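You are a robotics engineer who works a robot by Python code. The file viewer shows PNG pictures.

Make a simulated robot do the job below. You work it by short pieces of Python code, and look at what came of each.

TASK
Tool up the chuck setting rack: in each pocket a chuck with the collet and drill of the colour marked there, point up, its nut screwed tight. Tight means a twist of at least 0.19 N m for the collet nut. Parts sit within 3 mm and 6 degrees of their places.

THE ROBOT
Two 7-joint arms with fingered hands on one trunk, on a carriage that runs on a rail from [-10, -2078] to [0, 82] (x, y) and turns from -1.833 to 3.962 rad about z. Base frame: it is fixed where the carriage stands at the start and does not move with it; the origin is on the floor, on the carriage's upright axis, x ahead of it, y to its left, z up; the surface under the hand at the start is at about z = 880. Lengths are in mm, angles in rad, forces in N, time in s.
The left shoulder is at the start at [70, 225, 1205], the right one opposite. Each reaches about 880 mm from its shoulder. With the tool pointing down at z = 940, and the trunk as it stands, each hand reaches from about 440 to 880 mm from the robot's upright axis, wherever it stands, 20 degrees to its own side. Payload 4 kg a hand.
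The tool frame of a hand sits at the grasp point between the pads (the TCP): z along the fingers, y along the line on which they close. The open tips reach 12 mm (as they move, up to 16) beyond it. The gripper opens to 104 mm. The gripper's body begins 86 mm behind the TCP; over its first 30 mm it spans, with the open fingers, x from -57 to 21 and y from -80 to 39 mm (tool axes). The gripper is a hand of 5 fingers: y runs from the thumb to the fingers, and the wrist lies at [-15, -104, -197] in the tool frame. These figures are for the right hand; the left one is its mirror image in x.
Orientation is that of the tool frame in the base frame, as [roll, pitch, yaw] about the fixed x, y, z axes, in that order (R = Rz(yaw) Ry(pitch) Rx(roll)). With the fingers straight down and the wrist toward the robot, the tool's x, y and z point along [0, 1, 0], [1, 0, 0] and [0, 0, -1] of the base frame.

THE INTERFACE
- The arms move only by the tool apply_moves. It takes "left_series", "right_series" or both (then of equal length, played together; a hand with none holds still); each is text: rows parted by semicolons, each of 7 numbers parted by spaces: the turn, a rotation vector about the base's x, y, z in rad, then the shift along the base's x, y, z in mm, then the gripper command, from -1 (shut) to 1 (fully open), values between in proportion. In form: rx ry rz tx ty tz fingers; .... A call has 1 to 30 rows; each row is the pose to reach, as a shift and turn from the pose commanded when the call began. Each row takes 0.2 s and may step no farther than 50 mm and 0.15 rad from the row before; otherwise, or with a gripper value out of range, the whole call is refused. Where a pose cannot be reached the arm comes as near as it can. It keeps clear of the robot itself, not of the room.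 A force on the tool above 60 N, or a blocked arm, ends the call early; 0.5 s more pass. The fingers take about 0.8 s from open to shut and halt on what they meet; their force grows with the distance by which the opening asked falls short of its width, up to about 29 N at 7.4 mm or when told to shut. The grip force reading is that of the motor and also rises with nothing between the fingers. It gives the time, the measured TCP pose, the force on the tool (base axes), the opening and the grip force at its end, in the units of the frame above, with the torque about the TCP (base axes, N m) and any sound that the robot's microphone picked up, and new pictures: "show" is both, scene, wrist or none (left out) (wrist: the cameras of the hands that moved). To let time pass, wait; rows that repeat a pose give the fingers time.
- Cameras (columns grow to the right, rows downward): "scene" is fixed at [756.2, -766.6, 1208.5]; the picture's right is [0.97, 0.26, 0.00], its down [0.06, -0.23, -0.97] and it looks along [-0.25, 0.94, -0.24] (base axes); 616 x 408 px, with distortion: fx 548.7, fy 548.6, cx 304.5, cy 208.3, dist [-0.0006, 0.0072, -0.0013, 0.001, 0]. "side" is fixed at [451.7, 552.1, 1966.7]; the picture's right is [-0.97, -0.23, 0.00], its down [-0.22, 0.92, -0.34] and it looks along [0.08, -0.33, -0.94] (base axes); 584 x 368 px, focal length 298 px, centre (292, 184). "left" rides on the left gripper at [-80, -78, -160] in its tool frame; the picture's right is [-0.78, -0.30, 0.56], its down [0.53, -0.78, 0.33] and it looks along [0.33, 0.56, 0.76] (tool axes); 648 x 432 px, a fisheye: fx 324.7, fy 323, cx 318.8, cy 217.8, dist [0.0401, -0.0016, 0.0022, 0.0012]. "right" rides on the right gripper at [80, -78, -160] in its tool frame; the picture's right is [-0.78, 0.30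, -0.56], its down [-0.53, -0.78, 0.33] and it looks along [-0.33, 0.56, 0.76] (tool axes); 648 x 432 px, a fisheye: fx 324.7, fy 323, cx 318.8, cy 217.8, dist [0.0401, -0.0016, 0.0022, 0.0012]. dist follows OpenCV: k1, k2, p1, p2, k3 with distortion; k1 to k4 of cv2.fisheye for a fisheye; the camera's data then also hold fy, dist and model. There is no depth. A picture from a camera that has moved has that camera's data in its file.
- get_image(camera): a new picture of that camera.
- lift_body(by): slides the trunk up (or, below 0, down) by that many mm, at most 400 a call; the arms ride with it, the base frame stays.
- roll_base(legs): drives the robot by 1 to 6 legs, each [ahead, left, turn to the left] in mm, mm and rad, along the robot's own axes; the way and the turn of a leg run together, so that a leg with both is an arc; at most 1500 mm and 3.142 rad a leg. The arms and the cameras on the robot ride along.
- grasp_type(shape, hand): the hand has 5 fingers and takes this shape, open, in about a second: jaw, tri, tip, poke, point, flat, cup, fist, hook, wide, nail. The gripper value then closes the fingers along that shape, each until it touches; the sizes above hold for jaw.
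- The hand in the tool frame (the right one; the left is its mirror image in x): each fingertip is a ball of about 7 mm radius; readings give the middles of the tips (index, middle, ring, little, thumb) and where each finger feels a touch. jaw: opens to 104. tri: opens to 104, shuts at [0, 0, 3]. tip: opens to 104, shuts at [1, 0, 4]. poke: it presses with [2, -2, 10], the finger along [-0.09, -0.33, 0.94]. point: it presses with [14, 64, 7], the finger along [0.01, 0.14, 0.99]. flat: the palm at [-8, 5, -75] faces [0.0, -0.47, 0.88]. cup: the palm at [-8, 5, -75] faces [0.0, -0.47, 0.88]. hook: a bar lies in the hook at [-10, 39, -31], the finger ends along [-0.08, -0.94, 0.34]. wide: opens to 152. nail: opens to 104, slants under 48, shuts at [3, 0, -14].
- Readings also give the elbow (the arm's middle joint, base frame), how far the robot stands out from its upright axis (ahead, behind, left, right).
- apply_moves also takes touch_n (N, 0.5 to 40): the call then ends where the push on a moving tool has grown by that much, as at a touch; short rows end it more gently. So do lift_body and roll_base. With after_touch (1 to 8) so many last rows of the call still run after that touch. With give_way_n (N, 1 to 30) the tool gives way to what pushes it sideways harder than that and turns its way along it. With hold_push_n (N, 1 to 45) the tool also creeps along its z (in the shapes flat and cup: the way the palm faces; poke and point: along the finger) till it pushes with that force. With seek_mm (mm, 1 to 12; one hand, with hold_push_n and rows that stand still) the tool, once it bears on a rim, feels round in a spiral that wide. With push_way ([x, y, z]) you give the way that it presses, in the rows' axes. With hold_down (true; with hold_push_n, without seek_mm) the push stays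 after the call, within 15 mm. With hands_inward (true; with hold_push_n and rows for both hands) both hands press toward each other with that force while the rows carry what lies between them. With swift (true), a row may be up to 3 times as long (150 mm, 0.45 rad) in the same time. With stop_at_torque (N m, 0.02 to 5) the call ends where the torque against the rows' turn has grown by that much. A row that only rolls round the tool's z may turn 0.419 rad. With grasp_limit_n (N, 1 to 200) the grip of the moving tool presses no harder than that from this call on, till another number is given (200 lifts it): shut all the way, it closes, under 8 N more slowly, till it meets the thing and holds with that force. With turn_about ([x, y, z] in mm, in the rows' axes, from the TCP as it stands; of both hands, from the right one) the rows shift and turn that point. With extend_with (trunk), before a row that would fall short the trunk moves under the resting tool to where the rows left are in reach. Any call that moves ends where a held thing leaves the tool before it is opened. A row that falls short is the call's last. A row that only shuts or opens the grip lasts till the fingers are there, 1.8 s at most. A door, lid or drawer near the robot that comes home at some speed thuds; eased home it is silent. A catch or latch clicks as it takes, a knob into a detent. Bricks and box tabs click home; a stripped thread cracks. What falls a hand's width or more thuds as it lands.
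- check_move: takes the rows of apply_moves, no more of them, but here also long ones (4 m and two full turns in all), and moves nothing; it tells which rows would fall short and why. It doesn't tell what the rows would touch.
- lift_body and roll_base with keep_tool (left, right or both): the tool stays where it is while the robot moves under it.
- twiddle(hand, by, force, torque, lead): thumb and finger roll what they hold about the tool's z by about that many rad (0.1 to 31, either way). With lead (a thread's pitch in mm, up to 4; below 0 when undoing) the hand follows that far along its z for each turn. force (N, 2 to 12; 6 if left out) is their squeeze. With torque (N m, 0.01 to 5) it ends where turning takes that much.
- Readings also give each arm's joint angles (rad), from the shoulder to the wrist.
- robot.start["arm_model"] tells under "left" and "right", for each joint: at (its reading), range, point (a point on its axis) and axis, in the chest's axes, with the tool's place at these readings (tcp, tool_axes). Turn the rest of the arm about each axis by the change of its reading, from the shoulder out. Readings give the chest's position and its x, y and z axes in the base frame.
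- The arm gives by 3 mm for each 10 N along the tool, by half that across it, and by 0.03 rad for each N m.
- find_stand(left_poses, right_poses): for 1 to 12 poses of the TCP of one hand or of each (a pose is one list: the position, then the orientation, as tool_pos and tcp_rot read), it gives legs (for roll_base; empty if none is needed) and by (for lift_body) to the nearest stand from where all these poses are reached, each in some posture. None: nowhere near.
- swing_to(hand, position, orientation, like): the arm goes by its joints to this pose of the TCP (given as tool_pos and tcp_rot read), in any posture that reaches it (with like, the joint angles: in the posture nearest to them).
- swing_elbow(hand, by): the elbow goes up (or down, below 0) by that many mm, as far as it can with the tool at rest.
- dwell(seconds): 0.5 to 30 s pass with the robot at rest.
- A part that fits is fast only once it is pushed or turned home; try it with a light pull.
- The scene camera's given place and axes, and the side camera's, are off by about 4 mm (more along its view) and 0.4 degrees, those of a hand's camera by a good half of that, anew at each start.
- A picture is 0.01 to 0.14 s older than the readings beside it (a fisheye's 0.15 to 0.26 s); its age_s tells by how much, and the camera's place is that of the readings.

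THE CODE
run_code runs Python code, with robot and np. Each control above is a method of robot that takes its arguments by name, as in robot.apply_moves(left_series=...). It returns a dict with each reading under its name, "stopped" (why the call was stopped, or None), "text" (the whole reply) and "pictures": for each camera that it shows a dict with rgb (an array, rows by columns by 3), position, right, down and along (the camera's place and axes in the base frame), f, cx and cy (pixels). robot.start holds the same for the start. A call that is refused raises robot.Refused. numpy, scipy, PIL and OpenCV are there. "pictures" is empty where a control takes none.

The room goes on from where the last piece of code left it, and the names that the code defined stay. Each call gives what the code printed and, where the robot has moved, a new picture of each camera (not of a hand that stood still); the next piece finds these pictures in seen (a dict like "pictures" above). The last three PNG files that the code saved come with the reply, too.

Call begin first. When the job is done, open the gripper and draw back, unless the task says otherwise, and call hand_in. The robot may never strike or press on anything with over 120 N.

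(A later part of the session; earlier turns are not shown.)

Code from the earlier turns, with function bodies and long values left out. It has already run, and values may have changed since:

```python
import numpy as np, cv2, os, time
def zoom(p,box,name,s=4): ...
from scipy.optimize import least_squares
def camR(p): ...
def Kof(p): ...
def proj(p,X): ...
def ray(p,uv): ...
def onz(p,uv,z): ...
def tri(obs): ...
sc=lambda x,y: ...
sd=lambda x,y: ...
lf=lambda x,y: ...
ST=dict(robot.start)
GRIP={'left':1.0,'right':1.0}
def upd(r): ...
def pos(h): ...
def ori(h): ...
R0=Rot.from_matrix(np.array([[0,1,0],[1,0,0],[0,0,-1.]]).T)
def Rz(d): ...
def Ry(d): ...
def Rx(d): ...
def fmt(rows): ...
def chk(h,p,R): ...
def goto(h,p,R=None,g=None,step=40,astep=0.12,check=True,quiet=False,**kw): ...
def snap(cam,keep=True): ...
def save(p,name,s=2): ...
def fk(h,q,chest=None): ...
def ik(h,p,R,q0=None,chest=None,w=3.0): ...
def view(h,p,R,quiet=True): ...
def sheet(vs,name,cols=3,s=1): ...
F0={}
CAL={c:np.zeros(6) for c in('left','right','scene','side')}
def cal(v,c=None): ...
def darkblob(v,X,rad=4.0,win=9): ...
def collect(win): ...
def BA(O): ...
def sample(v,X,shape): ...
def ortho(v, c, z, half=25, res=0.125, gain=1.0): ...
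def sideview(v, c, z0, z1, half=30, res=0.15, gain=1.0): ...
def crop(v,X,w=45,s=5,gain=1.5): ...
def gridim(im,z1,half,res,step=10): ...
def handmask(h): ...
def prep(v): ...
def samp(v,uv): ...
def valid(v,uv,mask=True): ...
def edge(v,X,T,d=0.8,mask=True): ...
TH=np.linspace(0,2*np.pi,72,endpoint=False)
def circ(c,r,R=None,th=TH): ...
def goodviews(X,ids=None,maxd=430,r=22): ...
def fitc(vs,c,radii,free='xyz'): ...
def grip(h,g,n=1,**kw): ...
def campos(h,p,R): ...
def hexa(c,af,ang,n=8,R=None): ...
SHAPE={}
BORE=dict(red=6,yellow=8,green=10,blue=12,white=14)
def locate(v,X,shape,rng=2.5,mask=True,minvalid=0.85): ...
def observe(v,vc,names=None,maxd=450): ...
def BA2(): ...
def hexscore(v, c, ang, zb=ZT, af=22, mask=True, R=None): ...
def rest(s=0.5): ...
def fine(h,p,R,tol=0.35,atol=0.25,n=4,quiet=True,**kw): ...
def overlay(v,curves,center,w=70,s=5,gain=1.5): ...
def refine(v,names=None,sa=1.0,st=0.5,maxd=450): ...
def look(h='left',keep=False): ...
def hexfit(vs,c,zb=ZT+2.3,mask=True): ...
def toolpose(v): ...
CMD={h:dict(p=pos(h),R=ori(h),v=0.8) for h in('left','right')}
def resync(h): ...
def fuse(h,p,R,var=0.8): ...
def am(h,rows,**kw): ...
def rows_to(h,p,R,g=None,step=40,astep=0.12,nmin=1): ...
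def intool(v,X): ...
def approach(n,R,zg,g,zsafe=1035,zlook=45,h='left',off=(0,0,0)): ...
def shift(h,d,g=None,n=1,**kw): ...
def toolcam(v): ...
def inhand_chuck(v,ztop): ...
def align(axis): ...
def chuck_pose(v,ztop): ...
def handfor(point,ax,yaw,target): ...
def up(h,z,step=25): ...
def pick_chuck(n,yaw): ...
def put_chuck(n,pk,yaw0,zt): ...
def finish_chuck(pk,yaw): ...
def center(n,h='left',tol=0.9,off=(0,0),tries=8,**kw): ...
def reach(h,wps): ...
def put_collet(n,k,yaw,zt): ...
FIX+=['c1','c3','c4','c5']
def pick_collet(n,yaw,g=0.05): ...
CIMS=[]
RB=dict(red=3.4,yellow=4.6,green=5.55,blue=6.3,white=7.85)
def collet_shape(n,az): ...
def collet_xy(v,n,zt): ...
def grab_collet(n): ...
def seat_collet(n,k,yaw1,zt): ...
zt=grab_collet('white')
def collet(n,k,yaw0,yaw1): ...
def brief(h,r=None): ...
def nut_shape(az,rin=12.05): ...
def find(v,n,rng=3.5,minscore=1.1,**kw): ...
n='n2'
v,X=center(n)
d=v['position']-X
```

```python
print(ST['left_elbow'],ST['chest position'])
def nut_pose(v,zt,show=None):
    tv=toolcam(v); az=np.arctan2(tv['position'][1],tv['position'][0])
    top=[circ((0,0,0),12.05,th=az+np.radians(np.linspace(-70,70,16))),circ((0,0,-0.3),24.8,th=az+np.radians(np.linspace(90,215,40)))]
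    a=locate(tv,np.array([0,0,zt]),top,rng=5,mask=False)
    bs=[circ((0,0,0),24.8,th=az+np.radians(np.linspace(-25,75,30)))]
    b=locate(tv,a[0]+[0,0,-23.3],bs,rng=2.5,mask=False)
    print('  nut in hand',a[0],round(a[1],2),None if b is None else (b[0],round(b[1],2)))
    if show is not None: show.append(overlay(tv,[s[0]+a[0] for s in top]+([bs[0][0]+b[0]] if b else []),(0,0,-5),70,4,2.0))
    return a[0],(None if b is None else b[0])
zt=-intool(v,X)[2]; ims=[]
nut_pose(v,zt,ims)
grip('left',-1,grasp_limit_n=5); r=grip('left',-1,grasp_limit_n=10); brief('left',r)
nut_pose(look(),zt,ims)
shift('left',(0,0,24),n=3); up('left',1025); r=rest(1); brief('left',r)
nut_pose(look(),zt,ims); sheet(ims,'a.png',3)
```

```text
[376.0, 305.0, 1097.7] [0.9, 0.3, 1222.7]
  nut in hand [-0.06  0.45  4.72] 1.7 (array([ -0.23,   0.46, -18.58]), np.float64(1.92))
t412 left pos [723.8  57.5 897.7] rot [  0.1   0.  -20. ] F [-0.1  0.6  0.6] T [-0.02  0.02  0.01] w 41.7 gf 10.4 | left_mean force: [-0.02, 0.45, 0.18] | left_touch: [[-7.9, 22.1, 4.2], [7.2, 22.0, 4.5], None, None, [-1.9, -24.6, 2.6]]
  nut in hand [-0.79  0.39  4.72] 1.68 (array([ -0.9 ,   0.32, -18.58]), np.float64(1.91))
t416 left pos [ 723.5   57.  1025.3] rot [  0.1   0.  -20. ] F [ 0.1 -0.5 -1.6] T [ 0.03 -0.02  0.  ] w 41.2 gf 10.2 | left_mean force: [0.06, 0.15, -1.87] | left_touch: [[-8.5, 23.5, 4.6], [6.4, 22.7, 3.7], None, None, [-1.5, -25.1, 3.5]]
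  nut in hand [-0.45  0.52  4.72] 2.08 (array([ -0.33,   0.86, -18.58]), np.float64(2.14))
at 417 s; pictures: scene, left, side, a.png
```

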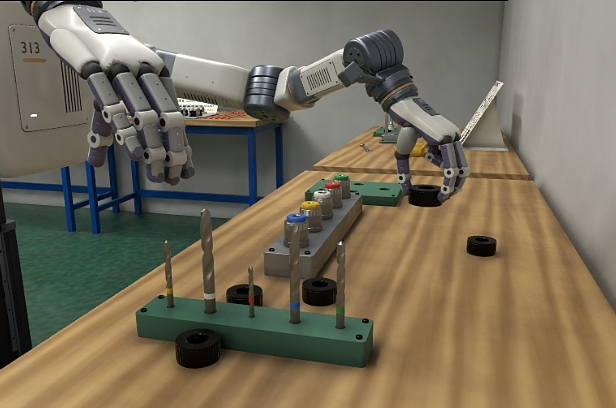

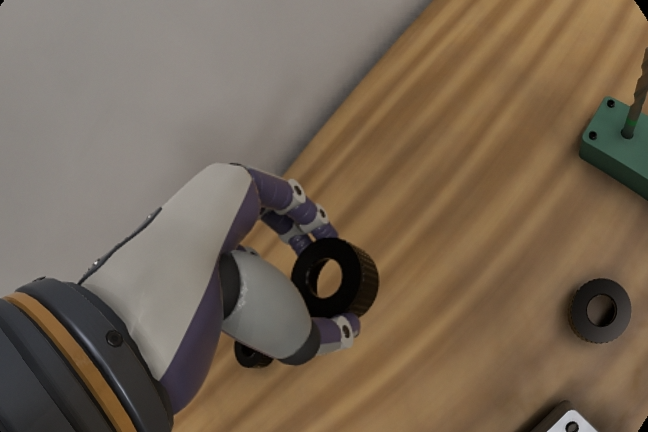

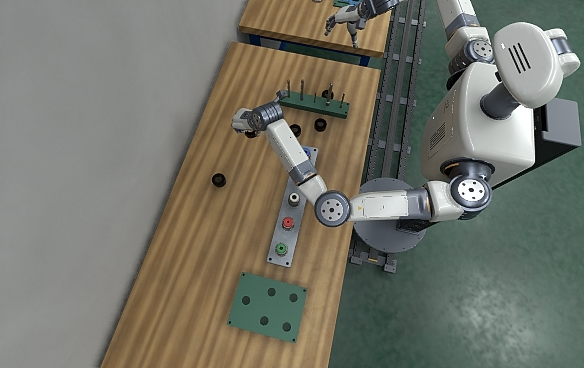

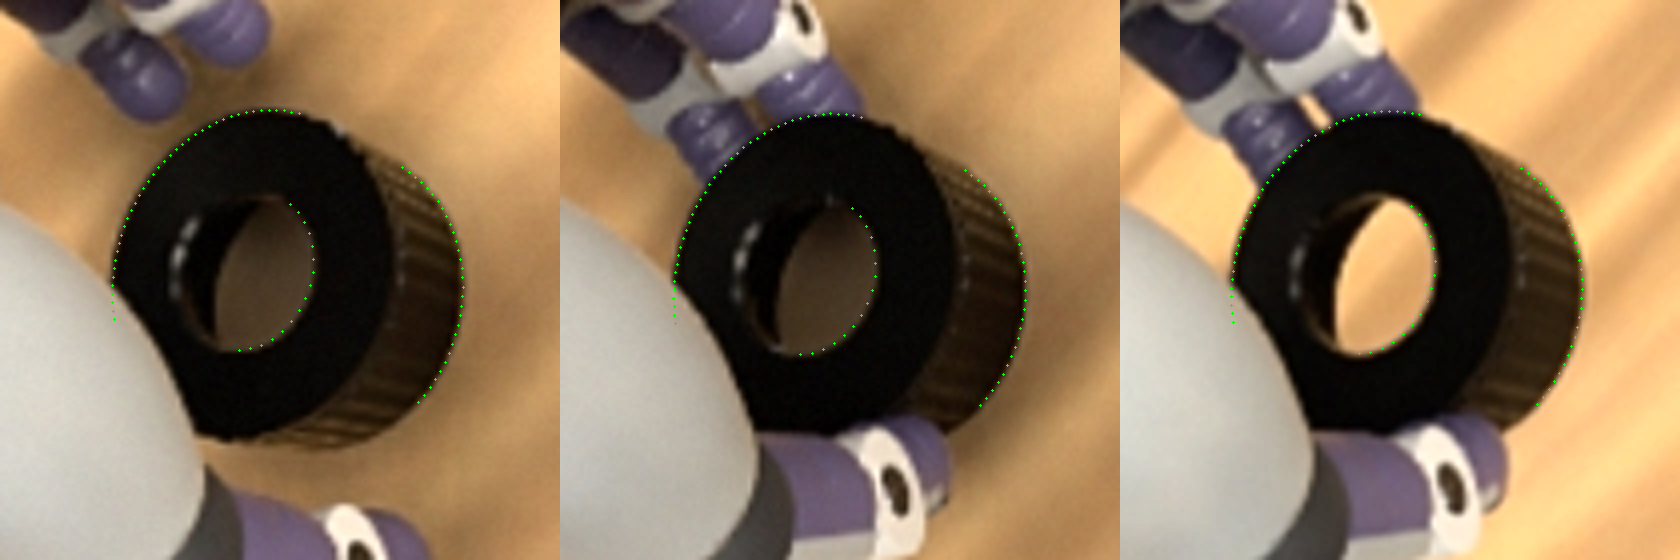

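```python
k='c1'
print(reach('left',[((*F0[k][:2],1020),Rz(10)*R0)]+[((*F0[k][:2],975),Rz(y)*R0) for y in(10,-30,-70,-110,-150)]))
def put_nut(k,yaw,zt):
    goto('left',(*F0[k][:2],1025),Rz(yaw)*R0,step=30,quiet=True)
    a,b=nut_pose(look(),zt); c=np.array([*(a if b is None else (a+b)/2)[:2],zt-24])
    p,R=handfor(c,[0,0,1],yaw,F0[k]+[0,0,13]); goto('left',p,R,step=20,quiet=True)
    v=refine(look(),sa=1.5,st=0.8); tp,tR=toolpose(v); a,b=nut_pose(v,zt); c=np.array([*(a if b is None else (a+b)/2)[:2],zt-24])
    print(v['n'],'nut bottom - chuck',tp+(tR*R0.inv()).apply(c)-F0[k]); fuse('left',tp,tR,0.7)
    p,R=handfor(c,[0,0,1],yaw,F0[k]+[0,0,-16]); r=goto('left',p,R,step=2,touch_n=4,check=False,quiet=True); brief('left'); print('nut bottom over rim',pos('left')[2]+zt-24-F0[k][2])
    return c
c=put_nut(k,10,zt)
r=rest(1); brief('left',r)
```

```text
every row is in reach
  nut in hand [ 0.85 -1.63  4.72] 2.07 (array([  1.08,  -1.69, -18.58]), np.float64(1.87))
  nut in hand [2.27 0.89 4.72] 1.94 (array([  2.16,   0.83, -18.58]), np.float64(1.88))
3 nut bottom - chuck [-0.57  0.83 13.14]
t425 left pos [514.4  69.8 974.1] rot [ 0.1  0.  10.2] F [ 1.7 -0.1  1.5] T [-0.01 -0.02  0.03] w 41.7 gf 9.6 STOPPED: stopped in row 13 (left hand): the force on the tool changed by as much as was asked; the commanded pose now l | left_touch: [[-8.3, 22.6, 3.8], [6.4, 21.8, 3.8], None, None, [-1.7, -24.8, 3.4]]
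t425 left pos [514.4  69.8 974.1] rot [ 0.1  0.  10.2] F [ 1.7 -0.1  1.5] T [-0.01 -0.02  0.03] w 41.7 gf 9.6
nut bottom over rim -6.067023901530661
t426 left pos [514.2  69.7 974.1] rot [ 0.1  0.  10.2] F [2.2 1.4 0.9] T [ 0.04 -0.04  0.02] w 41.6 gf 9.7 | left_mean force: [2.07, 0.65, 0.74] | left_touch: [[-8.3, 22.2, 4.2], [6.2, 22.5, 4.7], None, None, [-0.9, -23.7, 3.6]]
at 426 s; pictures: scene, left, side
```

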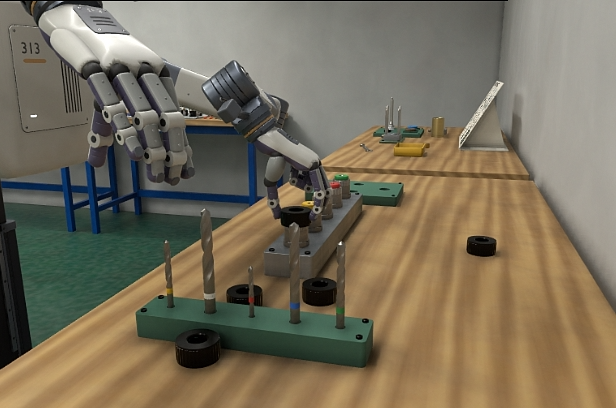

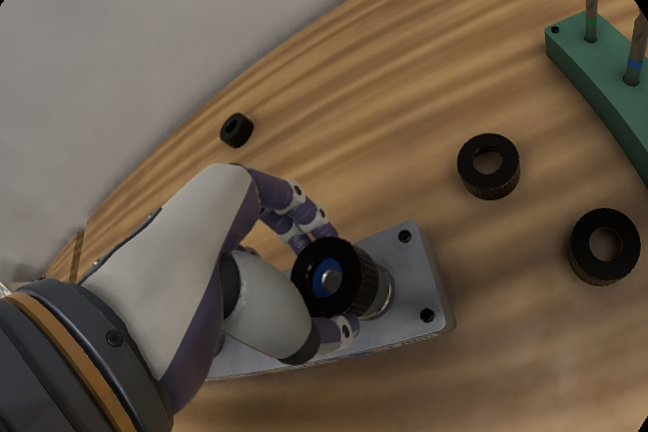

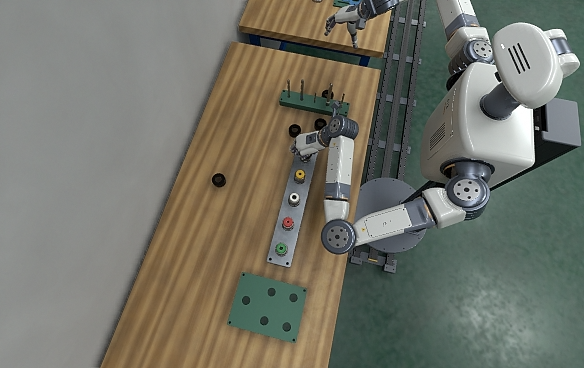

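```python
def yawof(h='left'): 
    y=ori(h).apply([0,1,0]); return np.degrees(np.arctan2(y[1],y[0]))
def turn(deg,about,h='left',step=12,hold=0,dz=0,**kw):
    n=int(np.ceil(abs(deg)/step)); a=np.radians(deg)
    rows=[[0,0,a*i/n,0,0,dz*i/n,GRIP[h]] for i in range(1,n+1)]; rows+=[rows[-1]]*hold
    return am(h,rows,turn_about=[float(x) for x in about],**kw)
def mean_ft(h='left',n=4):
    F=[];T=[]
    for i in range(n):
        r=rest(0.5); F.append(r[h+'_mean force']); T.append(r[h+'_torque'])
    return np.mean(F,0),np.mean(T,0)
for i in range(4):
    ab=Rz(yawof()).apply([c[0],c[1],0])
    r=turn(-40,ab,hold_push_n=5,stop_at_torque=0.15); brief('left',r)
    if r['stopped']: break
v=look(); nut_pose(v,zt)
```

```text
t427 left pos [514.5  69.8 973.8] rot [  0.1  -0.1 -29.7] F [ 3.6 -0.5  0.7] T [-0.04  0.01  0.03] w 41.6 gf 10.3 | left_touch: [[-6.9, 23.8, 3.6], [6.8, 22.4, 4.9], None, None, [-1.7, -24.5, 3.0]]
t428 left pos [516.9  70.9 974.6] rot [ -0.2  -0.3 -70. ] F [ 3.2 -3.5  3.4] T [-0.03 -0.01  0.02] w 41.7 gf 10.1 | left_touch: [[-8.8, 23.1, 4.0], [6.2, 22.8, 4.4], None, None, [-1.7, -24.2, 3.1]]
t430 left pos [516.9  69.6 974.3] rot [   0.2   -0.2 -109.9] F [ 1.5 -5.7  2.6] T [-0.06  0.03  0.04] w 41.1 gf 9.8 | left_touch: [[-9.4, 24.7, 4.5], [6.6, 23.6, 4.6], None, None, [-0.8, -22.5, 2.9]]
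t431 left pos [516.9  69.2 974. ] rot [   0.3   -0.2 -149.8] F [-0.4 -6.   3.9] T [-0.03  0.07  0.04] w 41.1 gf 10.0 | left_touch: [[-6.9, 24.2, 3.8], [7.7, 24.0, 4.1], None, None, [-0.4, -24.3, 3.3]]
  nut in hand [-0.16 -2.55  4.72] 1.34 (array([ -0.2 ,  -2.19, -18.58]), np.float64(1.66))
at 431 s; pictures: scene, left, side
```

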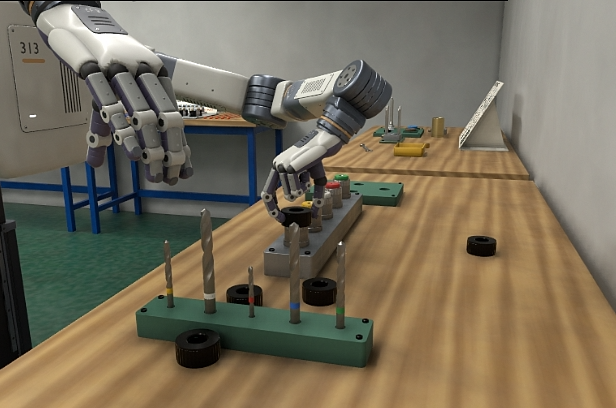

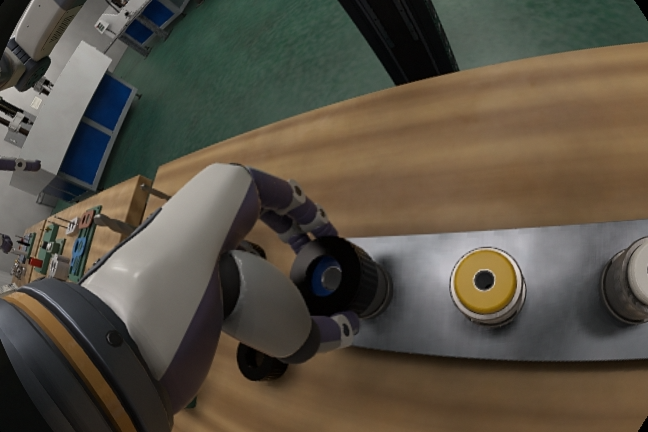

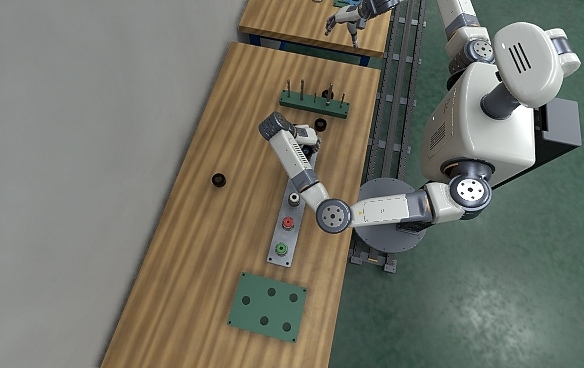

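```python
def refine2(v,extra=(),sa=1.2,st=0.7):
    """refine a view on screws and on the seated collets named"""
    raw=v.get('raw',v); c0=CAL[raw['cam']]; vc=cal(raw)
    o=observe(raw,vc,[n for n in FIX if n[0] in 'rsg' and len(n)==2])
    for n in extra:
        d=vc['position']-F0[n]
        if np.linalg.norm(d)>400: continue
        r=locate(vc,F0[n],collet_shape(n,np.arctan2(d[1],d[0])),rng=3,minvalid=0.98)
        if r is not None and r[1]>1.2: o.append((n,proj(vc,r[0])[0]))
    if not o: vc.update(n=0,d=np.zeros(6),raw=raw); return vc
    X=np.array([F0[n] for n,q in o]); U=np.array([q for n,q in o])
    s=least_squares(lambda d:np.r_[((proj(cal(raw,c0+d),X)-U)/0.3).ravel(),d[:3]/sa,d[3:]/st],np.zeros(6),loss='soft_l1')
    out=cal(raw,c0+s.x); out.update(n=len(o),d=s.x,raw=raw); return out
def nut_gap(v,k,col,z0=978,show=None):
    """height of the nut's top, from the parallax between its rim and the collet's bore"""
    d=v['position']-F0[k]; az=np.arctan2(d[1],d[0]); u=np.array([np.cos(az),np.sin(az),0])
    a=locate(v,F0[col],[circ((0,0,-0.6),RB[col],th=az+np.radians(np.linspace(60,300,30)))],rng=3,mask=False)
    sh=[circ((0,0,0),12.05,th=az+np.radians(np.linspace(-70,70,24))),circ((0,0,-0.3),24.8,th=az+np.radians(np.linspace(90,215,30))),circ((0,0,-23.3),24.8,th=az+np.radians(np.linspace(-25,75,30)))]
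    b=locate(v,np.array([*F0[k][:2],z0]),sh,rng=4.5,mask=False)
    if a is None or b is None: print('gap: not found',a,b); return None
    e=b[0]-a[0]; tan=np.hypot(*d[:2])/(v['position'][2]-z0); z=z0-(e@u)/tan
    if show is not None: show.append(overlay(v,[s[0]+b[0] for s in sh]+[circ(a[0]+[0,0,-.6],RB[col],th=TH[::3])[0]],b[0],60,5,2.0))
    print('  nut top %.2f side %.2f  (bore off %s, scores %.2f %.2f)'%(z,e@[-u[1],u[0],0],a[0][:2]-F0[col][:2],a[1],b[1])); return z
ims=[]
nut_gap(v,'c1','blue',978,ims)
grip('left',0.3); resync('left'); shift('left',(0,0,4))
nut_gap(look(),'c1','blue',978,ims)
goto('left',(*F0[k][:2],978),Rz(-70)*R0,astep=0.3 if False else 0.14)
nut_gap(look(),'c1','blue',978,ims)
goto('left',(*F0[k][:2],975),Rz(10)*R0,astep=0.14)
nut_gap(look(),'c1','blue',978,ims); sheet(ims,'a.png',4,0.8)
```

```text
nut top 975.00 side -0.25  (bore off [-1.53 -1.12], scores 1.41 1.47)
  resync [ 2.6  4.6 -3.6]
  nut top 975.55 side -1.01  (bore off [-1.78 -1.71], scores 1.32 1.53)
t438 left pos [515.7  69.7 979. ] rot [  0.1  -0.3 -69.9] F [ 0.5 -0.1  0.4] T [-0.01  0.03  0.01] w 68.2 gf 0.1
  nut top 975.11 side 0.88  (bore off [2.21 0.79], scores 1.60 1.79)
t441 left pos [517.5  70.  975. ] rot [-0.2  0.3 10.3] F [ 0.1  0.5 -0.1] T [-0.02 -0.01 -0.01] w 68.2 gf 0.2
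  nut top 974.54 side -0.02  (bore off [0.61 1.88], scores 1.55 1.78)
at 441 s; pictures: scene, left, side, a.png
```

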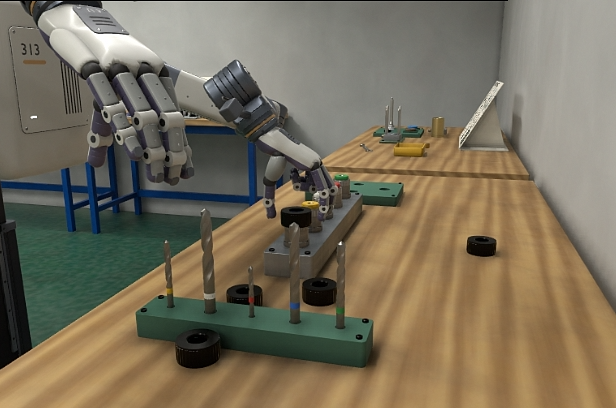

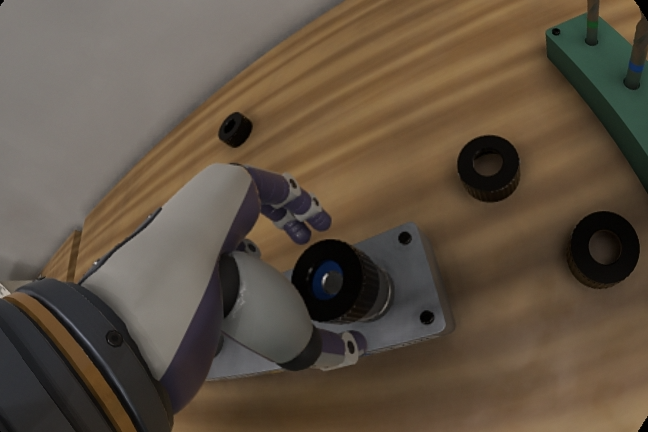

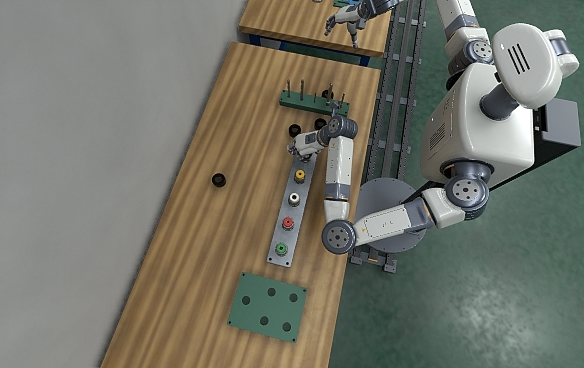

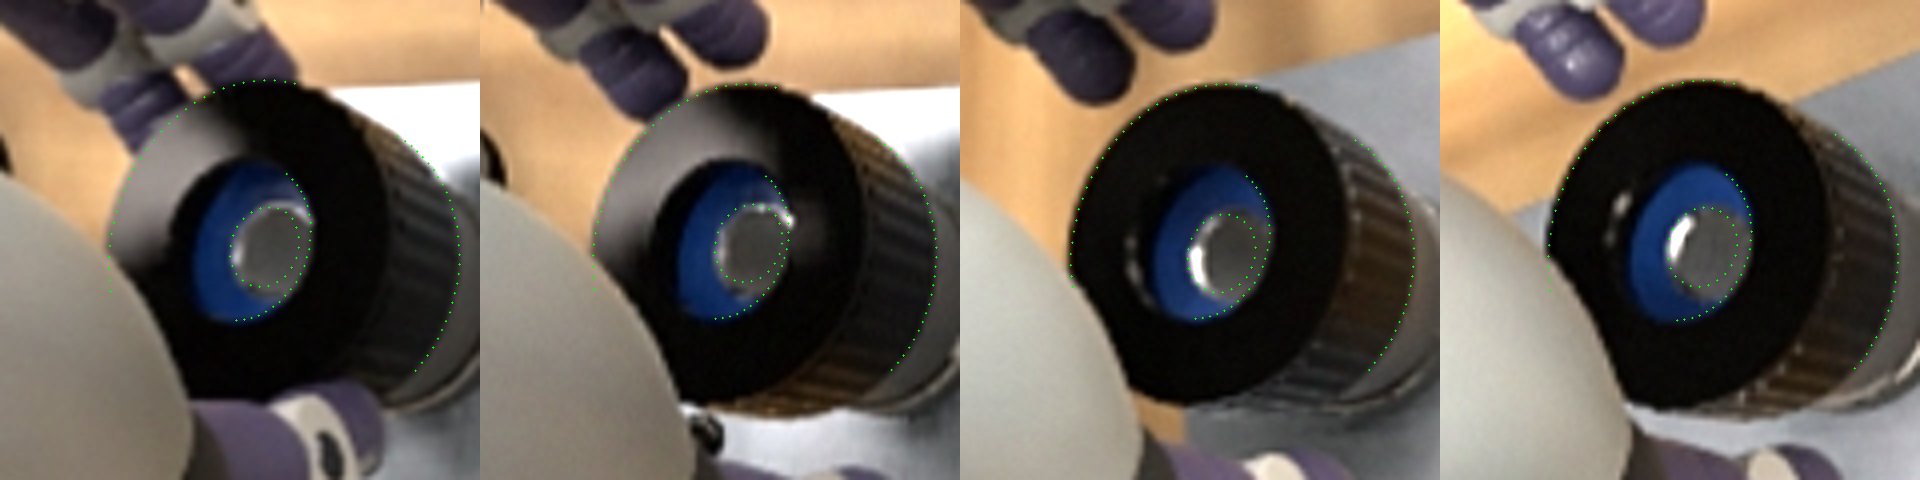

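```python
def nut_gap(v,k,col,z0=977,show=None):
    d=v['position']-F0[k]; az=np.arctan2(d[1],d[0]); u=np.array([np.cos(az),np.sin(az),0])
    rim=circ((0,0,0),BORE[col]/2+1.9,th=az+np.radians(np.linspace(75,285,30)))
    a=locate(v,F0[col],[rim],rng=3,mask=False)
    sh=[circ((0,0,0),12.05,th=az+np.radians(np.linspace(-70,70,24))),circ((0,0,-0.3),24.8,th=az+np.radians(np.linspace(90,215,30))),circ((0,0,-23.3),24.8,th=az+np.radians(np.linspace(-25,75,30)))]
    b=locate(v,np.array([*F0[k][:2],z0]),sh,rng=4.5,mask=False)
    if a is None or b is None: print('gap: not found',a,b); return None
    e=b[0]-a[0]; tan=np.hypot(*d[:2])/(v['position'][2]-z0); z=z0-(e@u)/tan
    if show is not None: show.append(overlay(v,[s[0]+b[0] for s in sh]+[rim[0]+a[0]],b[0],50,5,2.0))
    print('  nut top %.2f side %.2f  (bore off %s, scores %.2f %.2f)'%(z,e@[-u[1],u[0],0],a[0][:2]-F0[col][:2],a[1],b[1])); return z
ims=[]; nut_gap(look(),'c1','blue',977,ims)
TURNED={'c1':160}
def stroke(k,col,y0=10,deg=160,tq=0.14,zg=973.5,ims=None,force=12,chunk=80):
    goto('left',(*F0[k][:2],zg),Rz(y0)*R0,astep=0.145,quiet=True,g=0.3)
    z=nut_gap(look(),k,col,976,ims)
    grip('left',-1,grasp_limit_n=6); grip('left',-1,grasp_limit_n=force)
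    done=0; stop=False
    while done<deg-1 and not stop:
        ab=F0[k]-CMD['left']['p']; ab[2]=0; ab=np.clip(ab,-2,2)*0; y=yawof()
        r=turn(-min(chunk,deg-done),ab,hold_push_n=4,stop_at_torque=tq); brief('left'); done+=(y-yawof()+90)%360-90; stop=bool(r['stopped'])
        if stop: print(r['stopped'])
    TURNED[k]=TURNED.get(k,0)+done; print('turned',TURNED[k])
    if not stop: grip('left',0.3); resync('left')
    return stop
for i in range(2):
    if stroke('c1','blue',ims=ims): break
nut_gap(look(),'c1','blue',976,ims); sheet(ims,'a.png',4,0.9)
```

```text
nut top 977.60 side 0.81  (bore off [-1.06  0.78], scores 1.50 1.71)
  nut top 977.27 side 0.88  (bore off [0.9  0.36], scores 1.57 1.57)
t447 left pos [515.9  68.5 974.5] rot [  0.1  -0.  -70.1] F [-0.2 -2.2  3.9] T [0.01 0.   0.04] w 41.5 gf 11.7
t449 left pos [514.1  69.  972.9] rot [   0.3    0.  -149.8] F [-2.4 -2.1  2.9] T [0.01 0.02 0.04] w 41.4 gf 12.1
turned 319.9681356756997
  nut top 977.11 side 0.77  (bore off [ 0.17 -0.64], scores 1.55 1.67)
t460 left pos [517.9  69.7 971.1] rot [ -0.3  -0.2 -70. ] F [ 2.3 -3.   2.7] T [ 0.01 -0.02  0.04] w 41.3 gf 12.5
t462 left pos [516.   68.  971.3] rot [  -0.1   -0.  -149.7] F [-1.1 -4.3  3.6] T [-0.02  0.05  0.06] w 41.8 gf 11.7
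turned 479.82195568621523
  nut top 976.84 side -0.12  (bore off [-1.39 -1.13], scores 1.64 1.58)
at 465 s; pictures: scene, left, side, a.png
```

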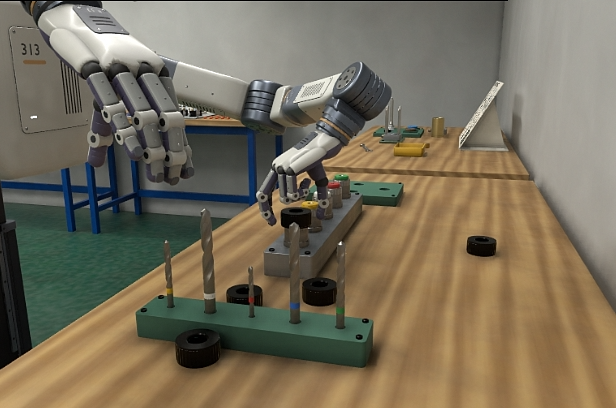

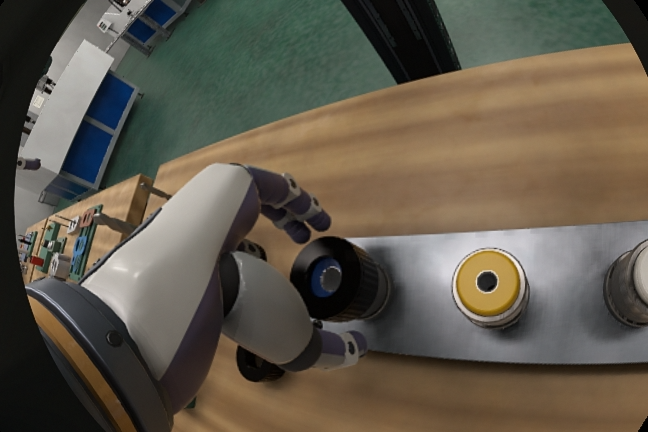

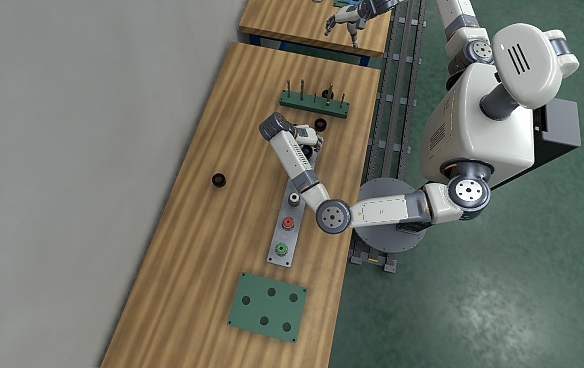

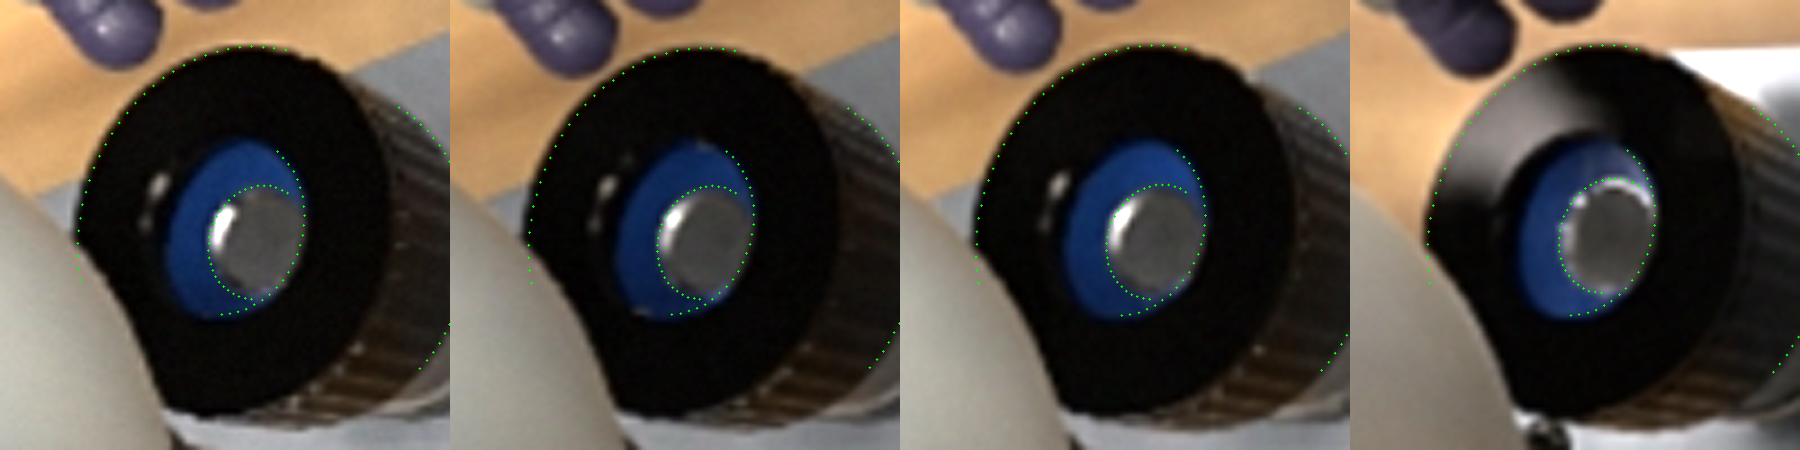

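```python
ims=[]
for i in range(4):
    if stroke('c1','blue',deg=130,chunk=65,ims=ims,zg=972.5): break
print(ST['left_joint angles'],ST['left_elbow'])
nut_gap(look(),'c1','blue',976,ims); sheet(ims,'a.png',5,0.7)
```

```text
nut top 976.18 side 0.68  (bore off [-1.93  0.86], scores 1.47 1.70)
t475 left pos [519.   71.5 968.6] rot [ -0.5   0.  -55. ] F [ 3.9 -3.5  2.8] T [-0.02 -0.03  0.07] w 39.9 gf 11.7
t476 left pos [517.2  68.6 968.8] rot [  -0.1   -0.4 -119.9] F [ 4.5 -9.2  3.4] T [-0.08  0.01  0.05] w 40.1 gf 12.0
turned 609.6505526930976
  resync [-0.51  5.47 -1.8 ]
  nut top 975.92 side 0.61  (bore off [0.44 0.94], scores 1.50 1.80)
t488 left pos [520.1  73.3 970.8] rot [ -0.8   0.1 -54.8] F [ 8.  -4.2  1.5] T [-0.08 -0.09  0.14] w 39.4 gf 11.9
t489 left pos [519.2  69.7 970.5] rot [   0.1    0.5 -119.7] F [  8.4 -12.3   4. ] T [-0.13  0.    0.07] w 39.4 gf 11.7
turned 739.3553924277468
  resync [-5.21 10.07 -5.2 ]
  nut top 975.50 side 0.48  (bore off [-0.87  2.57], scores 1.58 1.70)
t501 left pos [519.   80.3 968.4] rot [ -0.9  -0.1 -41.4] F [ 5.6 -1.8 -0.6] T [-0.05 -0.08  0.05] w 37.2 gf 11.6
stopped in row 6 (left hand): the torque grew by the amount asked; the commanded pose is now the measured one
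turned 790.8952114868299
[1.009, 0.721, -1.066, 2.002, 0.988, -1.229, 0.422] [299.4, 436.5, 1086.4]
  nut top 975.52 side 0.44  (bore off [-1.43  0.35], scores 1.55 1.46)
at 502 s; pictures: scene, left, side, a.png
```

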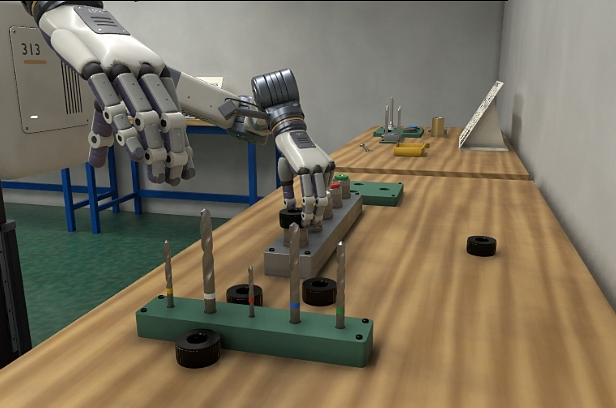

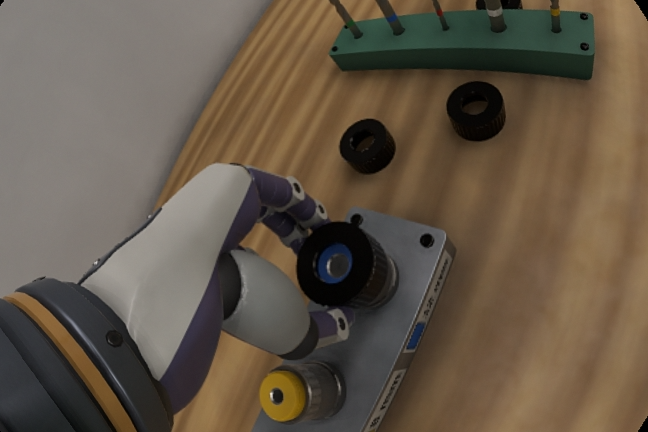

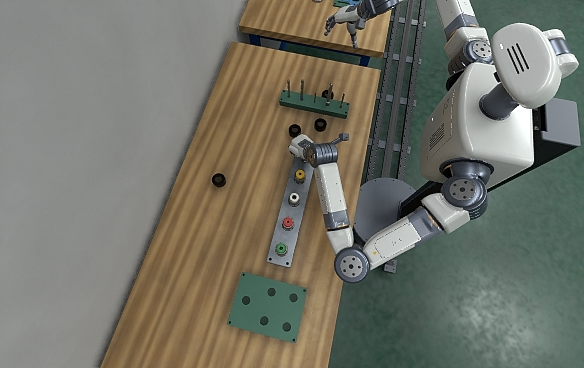

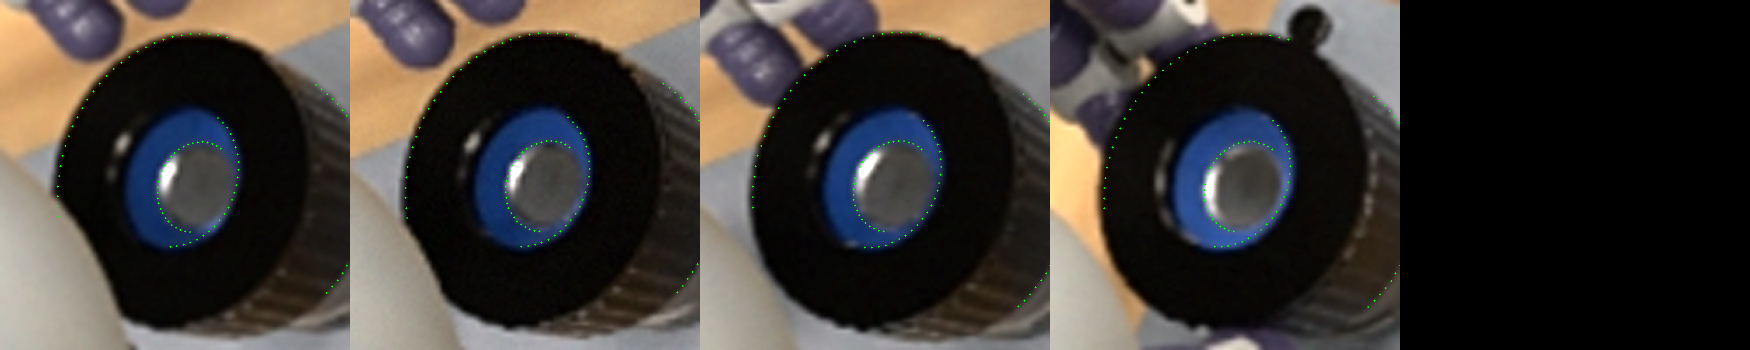

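```python
r=grip('left',0.3); brief('left',r); r=rest(1); brief('left'); resync('left')
def nut_top_shape(az): return [circ((0,0,0),12.05,th=az+np.radians(np.linspace(-70,70,24))),circ((0,0,-0.3),24.8,th=az+np.radians(np.linspace(90,215,30))),circ((0,0,-23.3),24.8,th=az+np.radians(np.linspace(-25,75,30)))]
def center_on(k,zn,zg,R,tol=0.9,tries=6,h='left'):
    for i in range(3):
        e=np.array([*F0[k][:2],zg])-pos(h)
        if np.linalg.norm(e)<2.2: break
        resync(h); goto(h,(*F0[k][:2],zg),R,quiet=True,check=False)
    for i in range(tries):
        v=look(h); d=v['position']-F0[k]; b=locate(v,np.array([*F0[k][:2],zn]),nut_top_shape(np.arctan2(d[1],d[0])),rng=4.5,mask=False)
        if b is None or b[1]<1.1: raise RuntimeError('nut not seen')
        e=b[0]-v['raw']['tp']; e[2]=0; print('  off',e[:2],end='')
        if np.linalg.norm(e)<tol+0.1*i or i==tries-1: break
        shift(h,e*(0.4 if np.linalg.norm(e)<2.5 else 0.7))
    print(); return v
goto('left',(*F0['c1'][:2],972),Rz(10)*R0,astep=0.145)
v=center_on('c1',975.5,972,Rz(10)*R0); brief('left'); ims=[]; nut_gap(v,'c1','blue',975.5,ims)
grip('left',-1,grasp_limit_n=6); r=grip('left',-1,grasp_limit_n=12); brief('left',r)
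for i in range(4):
    r=turn(-30,(0,0,0),step=8,hold_push_n=4,stop_at_torque=0.14); brief('left',r)
    if r['stopped']: break
```

```text
t504 left pos [517.4  79.6 968.8] rot [ -1.   -0.1 -41.4] F [-0.5  0.6 -0.4] T [-0.06  0.02 -0.01] w 65.8 gf 0.1 | left_mean force: [1.41, -0.19, -0.64]
t505 left pos [517.5  79.6 968.8] rot [ -1.   -0.1 -41.4] F [-0.5  0.7 -0.8] T [0.03 0.01 0.  ] w 65.8 gf 0.2
t506 left pos [515.2  69.2 971.2] rot [ 0.1  0.3 10.3] F [ 0.  -0.1 -0.3] T [-0.02 -0.01  0.  ] w 65.8 gf 0.0
  off [ 0.38 -0.76]
t507 left pos [515.   69.2 971.1] rot [ 0.   0.3 10.2] F [0.5 0.4 0.3] T [ 0.   -0.02  0.02] w 65.8 gf 0.1
  nut top 975.35 side 0.32  (bore off [-1.23 -1.23], scores 1.63 1.79)
t509 left pos [515.2  69.6 971.2] rot [ 0.   0.3 10.2] F [ 1.3  0.2 -0.3] T [-0.04 -0.03  0.  ] w 41.3 gf 12.2 | left_mean force: [0.42, 0.36, 0.17] | left_touch: [[-8.6, 23.5, 4.4], [7.0, 23.4, 4.2], None, None, [-0.6, -24.9, 2.7]]
t510 left pos [515.7  69.7 970.7] rot [  0.    0.3 -19.9] F [1.3 0.5 3.3] T [-0.05 -0.03  0.06] w 41.3 gf 12.5 | left_touch: [[-8.2, 23.9, 4.2], [7.4, 22.0, 4.0], None, None, [-0.7, -24.8, 3.2]]
t512 left pos [514.7  69.8 971.1] rot [  0.1  -0.3 -49.8] F [2.2 1.  3.7] T [0.06 0.03 0.04] w 41.3 gf 11.8 | left_touch: [[-8.8, 22.9, 4.4], [7.2, 22.9, 4.3], None, None, [-1.9, -24.3, 2.6]]
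t513 left pos [514.6  69.4 970.9] rot [  0.1   0.1 -79.4] F [ 1.4 -0.2  5.1] T [ 0.01 -0.02  0.  ] w 41.0 gf 12.2 | left_touch: [[-8.2, 23.2, 4.3], [8.2, 22.7, 4.1], None, None, [-1.1, -25.3, 3.4]]
t514 left pos [515.1  68.3 970.8] rot [   0.5    0.1 -109.5] F [ 3.5 -0.7  3.1] T [ 0.   -0.01  0.03] w 41.0 gf 11.8 | left_touch: [[-8.0, 23.5, 4.1], [8.3, 22.6, 3.8], None, None, [-0.7, -24.9, 3.1]]
at 514 s; pictures: scene, left, side
```

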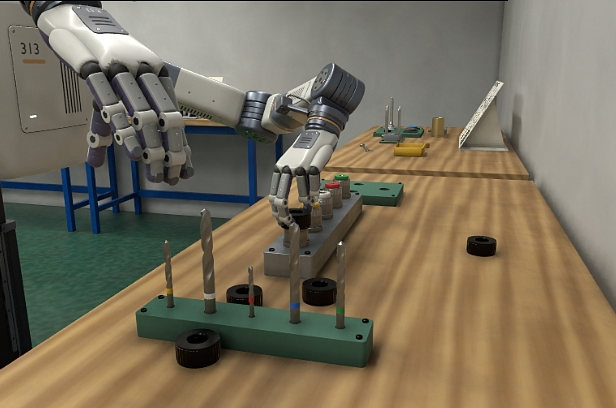

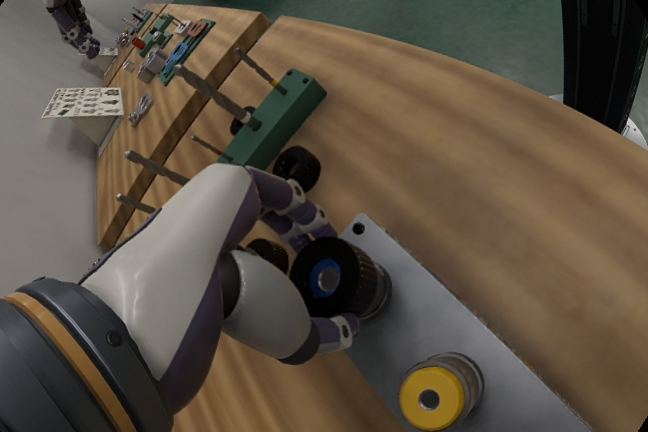

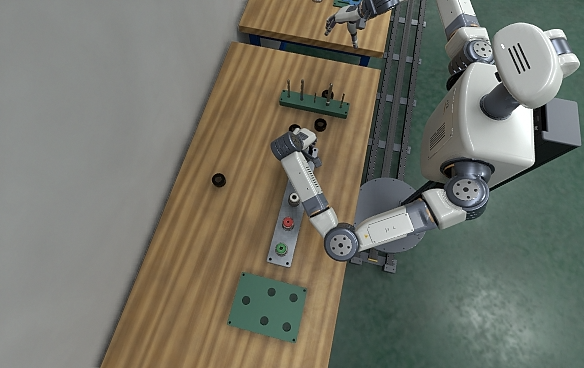

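```python
TURNED['c1']=911; ZN={'c1':975.0}
def release(h='left',g=0.3):
    grip(h,g); rest(); resync(h)
def stroke(k,col,y0=10,deg=130,tq=0.14,ims=None,force=12,chunk=65,step=10):
    zg=ZN[k]-4
    goto('left',(*F0[k][:2],zg),Rz(y0)*R0,astep=0.145,quiet=True,g=0.3)
    v=center_on(k,ZN[k],zg,Rz(y0)*R0)
    z=nut_gap(v,k,col,ZN[k],ims)
    if z is not None and abs(z-ZN[k])<2: ZN[k]=0.5*(z+ZN[k])
    grip('left',-1,grasp_limit_n=6); grip('left',-1,grasp_limit_n=force)
    done=0; stop=False
    while done<deg-2 and not stop:
        y=yawof()
        r=turn(-min(chunk,deg-done),(0,0,0),step=step,hold_push_n=4,stop_at_torque=tq); brief('left'); done+=(y-yawof()+90)%360-90; stop=bool(r['stopped'])
        if stop: print(r['stopped'])
    TURNED[k]=TURNED.get(k,0)+done; ZN[k]-=done/360*1.5; print('turned %.0f'%TURNED[k])
    if not stop: release()
    return stop
release(); ims=[]
for i in range(5):
    if stroke('c1','blue',ims=ims): break
print(mean_ft())
nut_gap(look(),'c1','blue',ZN['c1'],ims); sheet(ims,'a.png',6,0.6)
```

```text
off [-0.44  1.3 ]  off [0.72 1.68]  off [-0.54  0.62]
  nut top 974.48 side 0.60  (bore off [-0.64  2.32], scores 1.63 1.75)
t527 left pos [516.8  68.9 969.9] rot [  0.3  -0.3 -55.2] F [ 2.  -2.8  4.9] T [0.02 0.01 0.07] w 40.2 gf 11.6
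t529 left pos [516.7  67.1 970.6] rot [   0.3   -0.3 -119.9] F [-2.  -2.4  4.8] T [0.   0.03 0.09] w 40.2 gf 11.8
turned 1041
  resync [ 0.19  3.57 -4.3 ]
  off [-1.35  1.03]  off [-1.29  1.05]  off [2.93 1.01]  off [-1.02 -1.47]  off [-1.17 -1.53]  off [0.33 2.04]
  nut top 974.06 side 0.71  (bore off [-0.71  2.08], scores 1.64 1.72)
t545 left pos [516.7  68.6 969.4] rot [  0.7   0.1 -27. ] F [ 0.2 -2.9  0.3] T [ 0.01 -0.06  0.01] w 39.7 gf 12.0
stopped in row 6 (left hand): the torque grew by the amount asked; the commanded pose is now the measured one
turned 1078
(array([-0.22, -3.29,  0.94]), array([-0.01,  0.01,  0.02]))
  nut top 973.91 side 0.71  (bore off [-0.15 -0.14], scores 1.56 1.58)
at 548 s; pictures: scene, left, side, a.png
```

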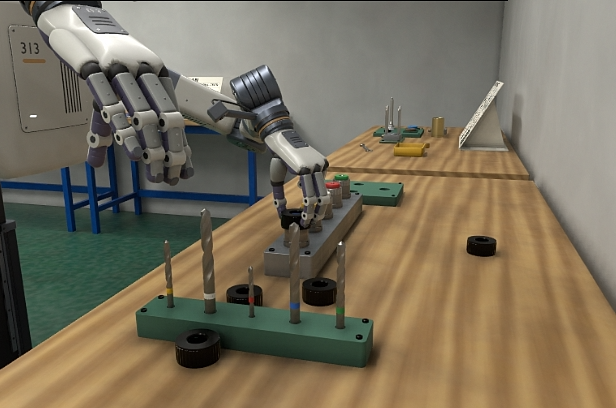

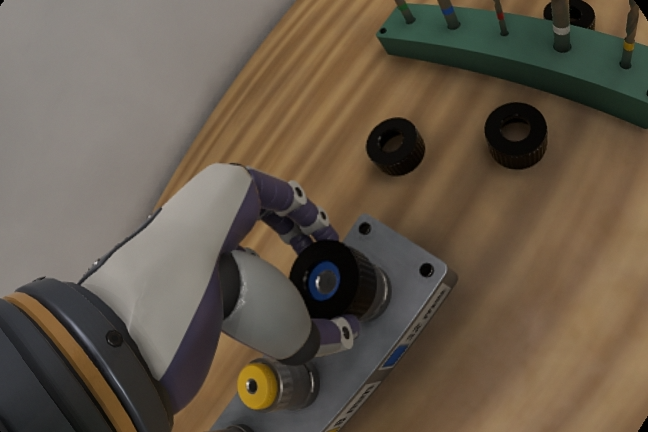

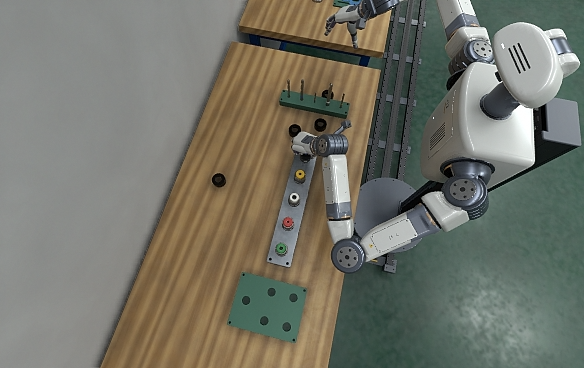

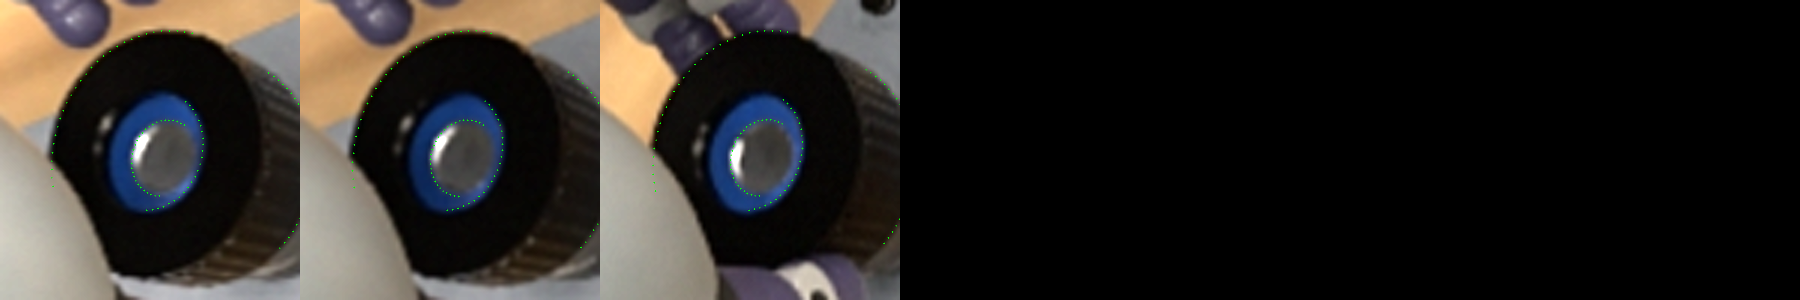

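```python
y0=yawof()
for i in range(8):
    r=turn(-1.5,(0,0,0),step=1.5,hold=1); F,T=mean_ft(n=3); print(i,round(yawof()-y0,1),F,T,r['stopped'],[k for k in r if 'sound' in k])
    if T[2]>0.11: break
```

```text
0 -1.1 [-0.73 -2.44  0.18] [ 0.01  0.06 -0.  ] None []
1 -2.5 [-0.16 -3.06 -0.3 ] [-0.01  0.02  0.09] None []
2 -4.0 [-1.04 -2.95 -0.02] [-0.04  0.01  0.2 ] None []
at 554 s; pictures: scene, left, side
```

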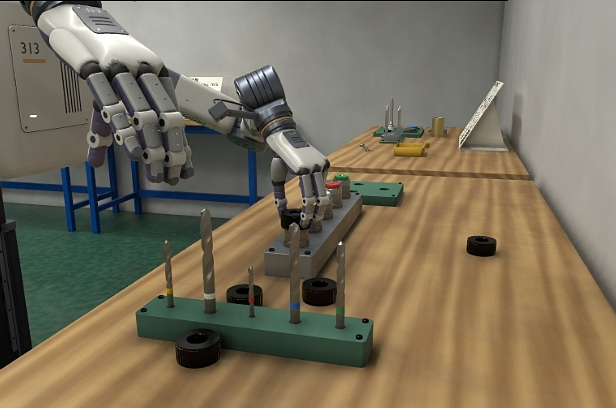

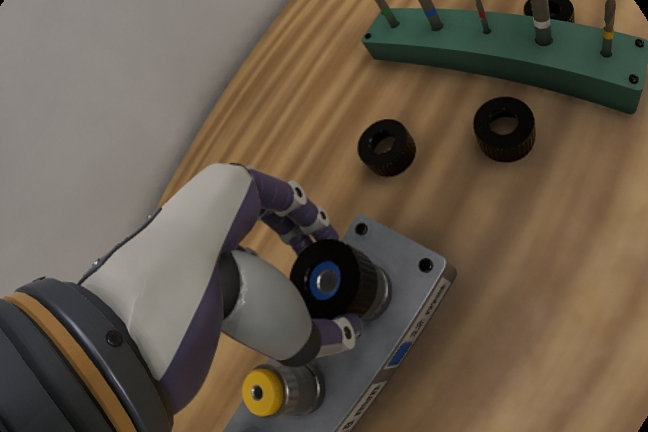

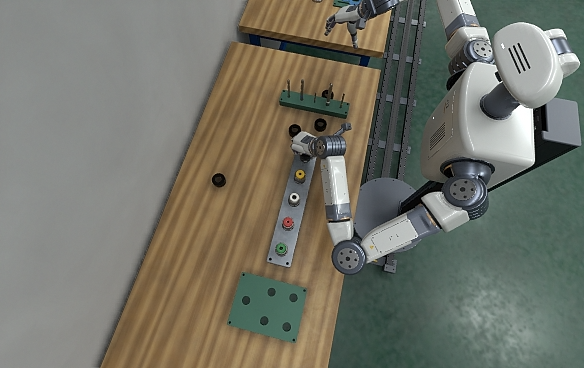

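```python
for d in(3,3,3,3,3,3):
    r=turn(d,(0,0,0),step=3,hold=1); F,T=mean_ft(n=2); print(round(yawof()-y0,1),F,T,r['stopped'])
r=turn(34,(0,0,0),step=8); F,T=mean_ft(n=2); print(round(yawof()-y0,1),F,T,r['stopped'])
release(); shift('left',(0,0,55),n=4); brief('left')
```

```text
-1.1 [-1.42 -4.04  0.1 ] [-0.03 -0.01  0.11] None
1.6 [-0.49 -4.46  0.23] [-0.06 -0.01 -0.06] None
4.5 [-0.83 -2.82  0.04] [-0.01  0.01 -0.07] None
7.3 [ 0.37 -2.67  0.27] [-0.01  0.05 -0.1 ] None
10.1 [ 0.89 -3.36  0.02] [ 0.    0.06 -0.23] None
13.4 [ 0.29 -3.01 -0.02] [ 0.01  0.01 -0.23] None
48.0 [ 0.45 -0.57  0.2 ] [0.   0.03 0.03] None
t569 left pos [ 515.2   68.6 1023.9] rot [ 0.3  0.  20.6] F [-0.1  0.6 -0.6] T [ 0.04  0.   -0.03] w 67.2 gf 0.1
at 569 s; pictures: scene, left, side
```

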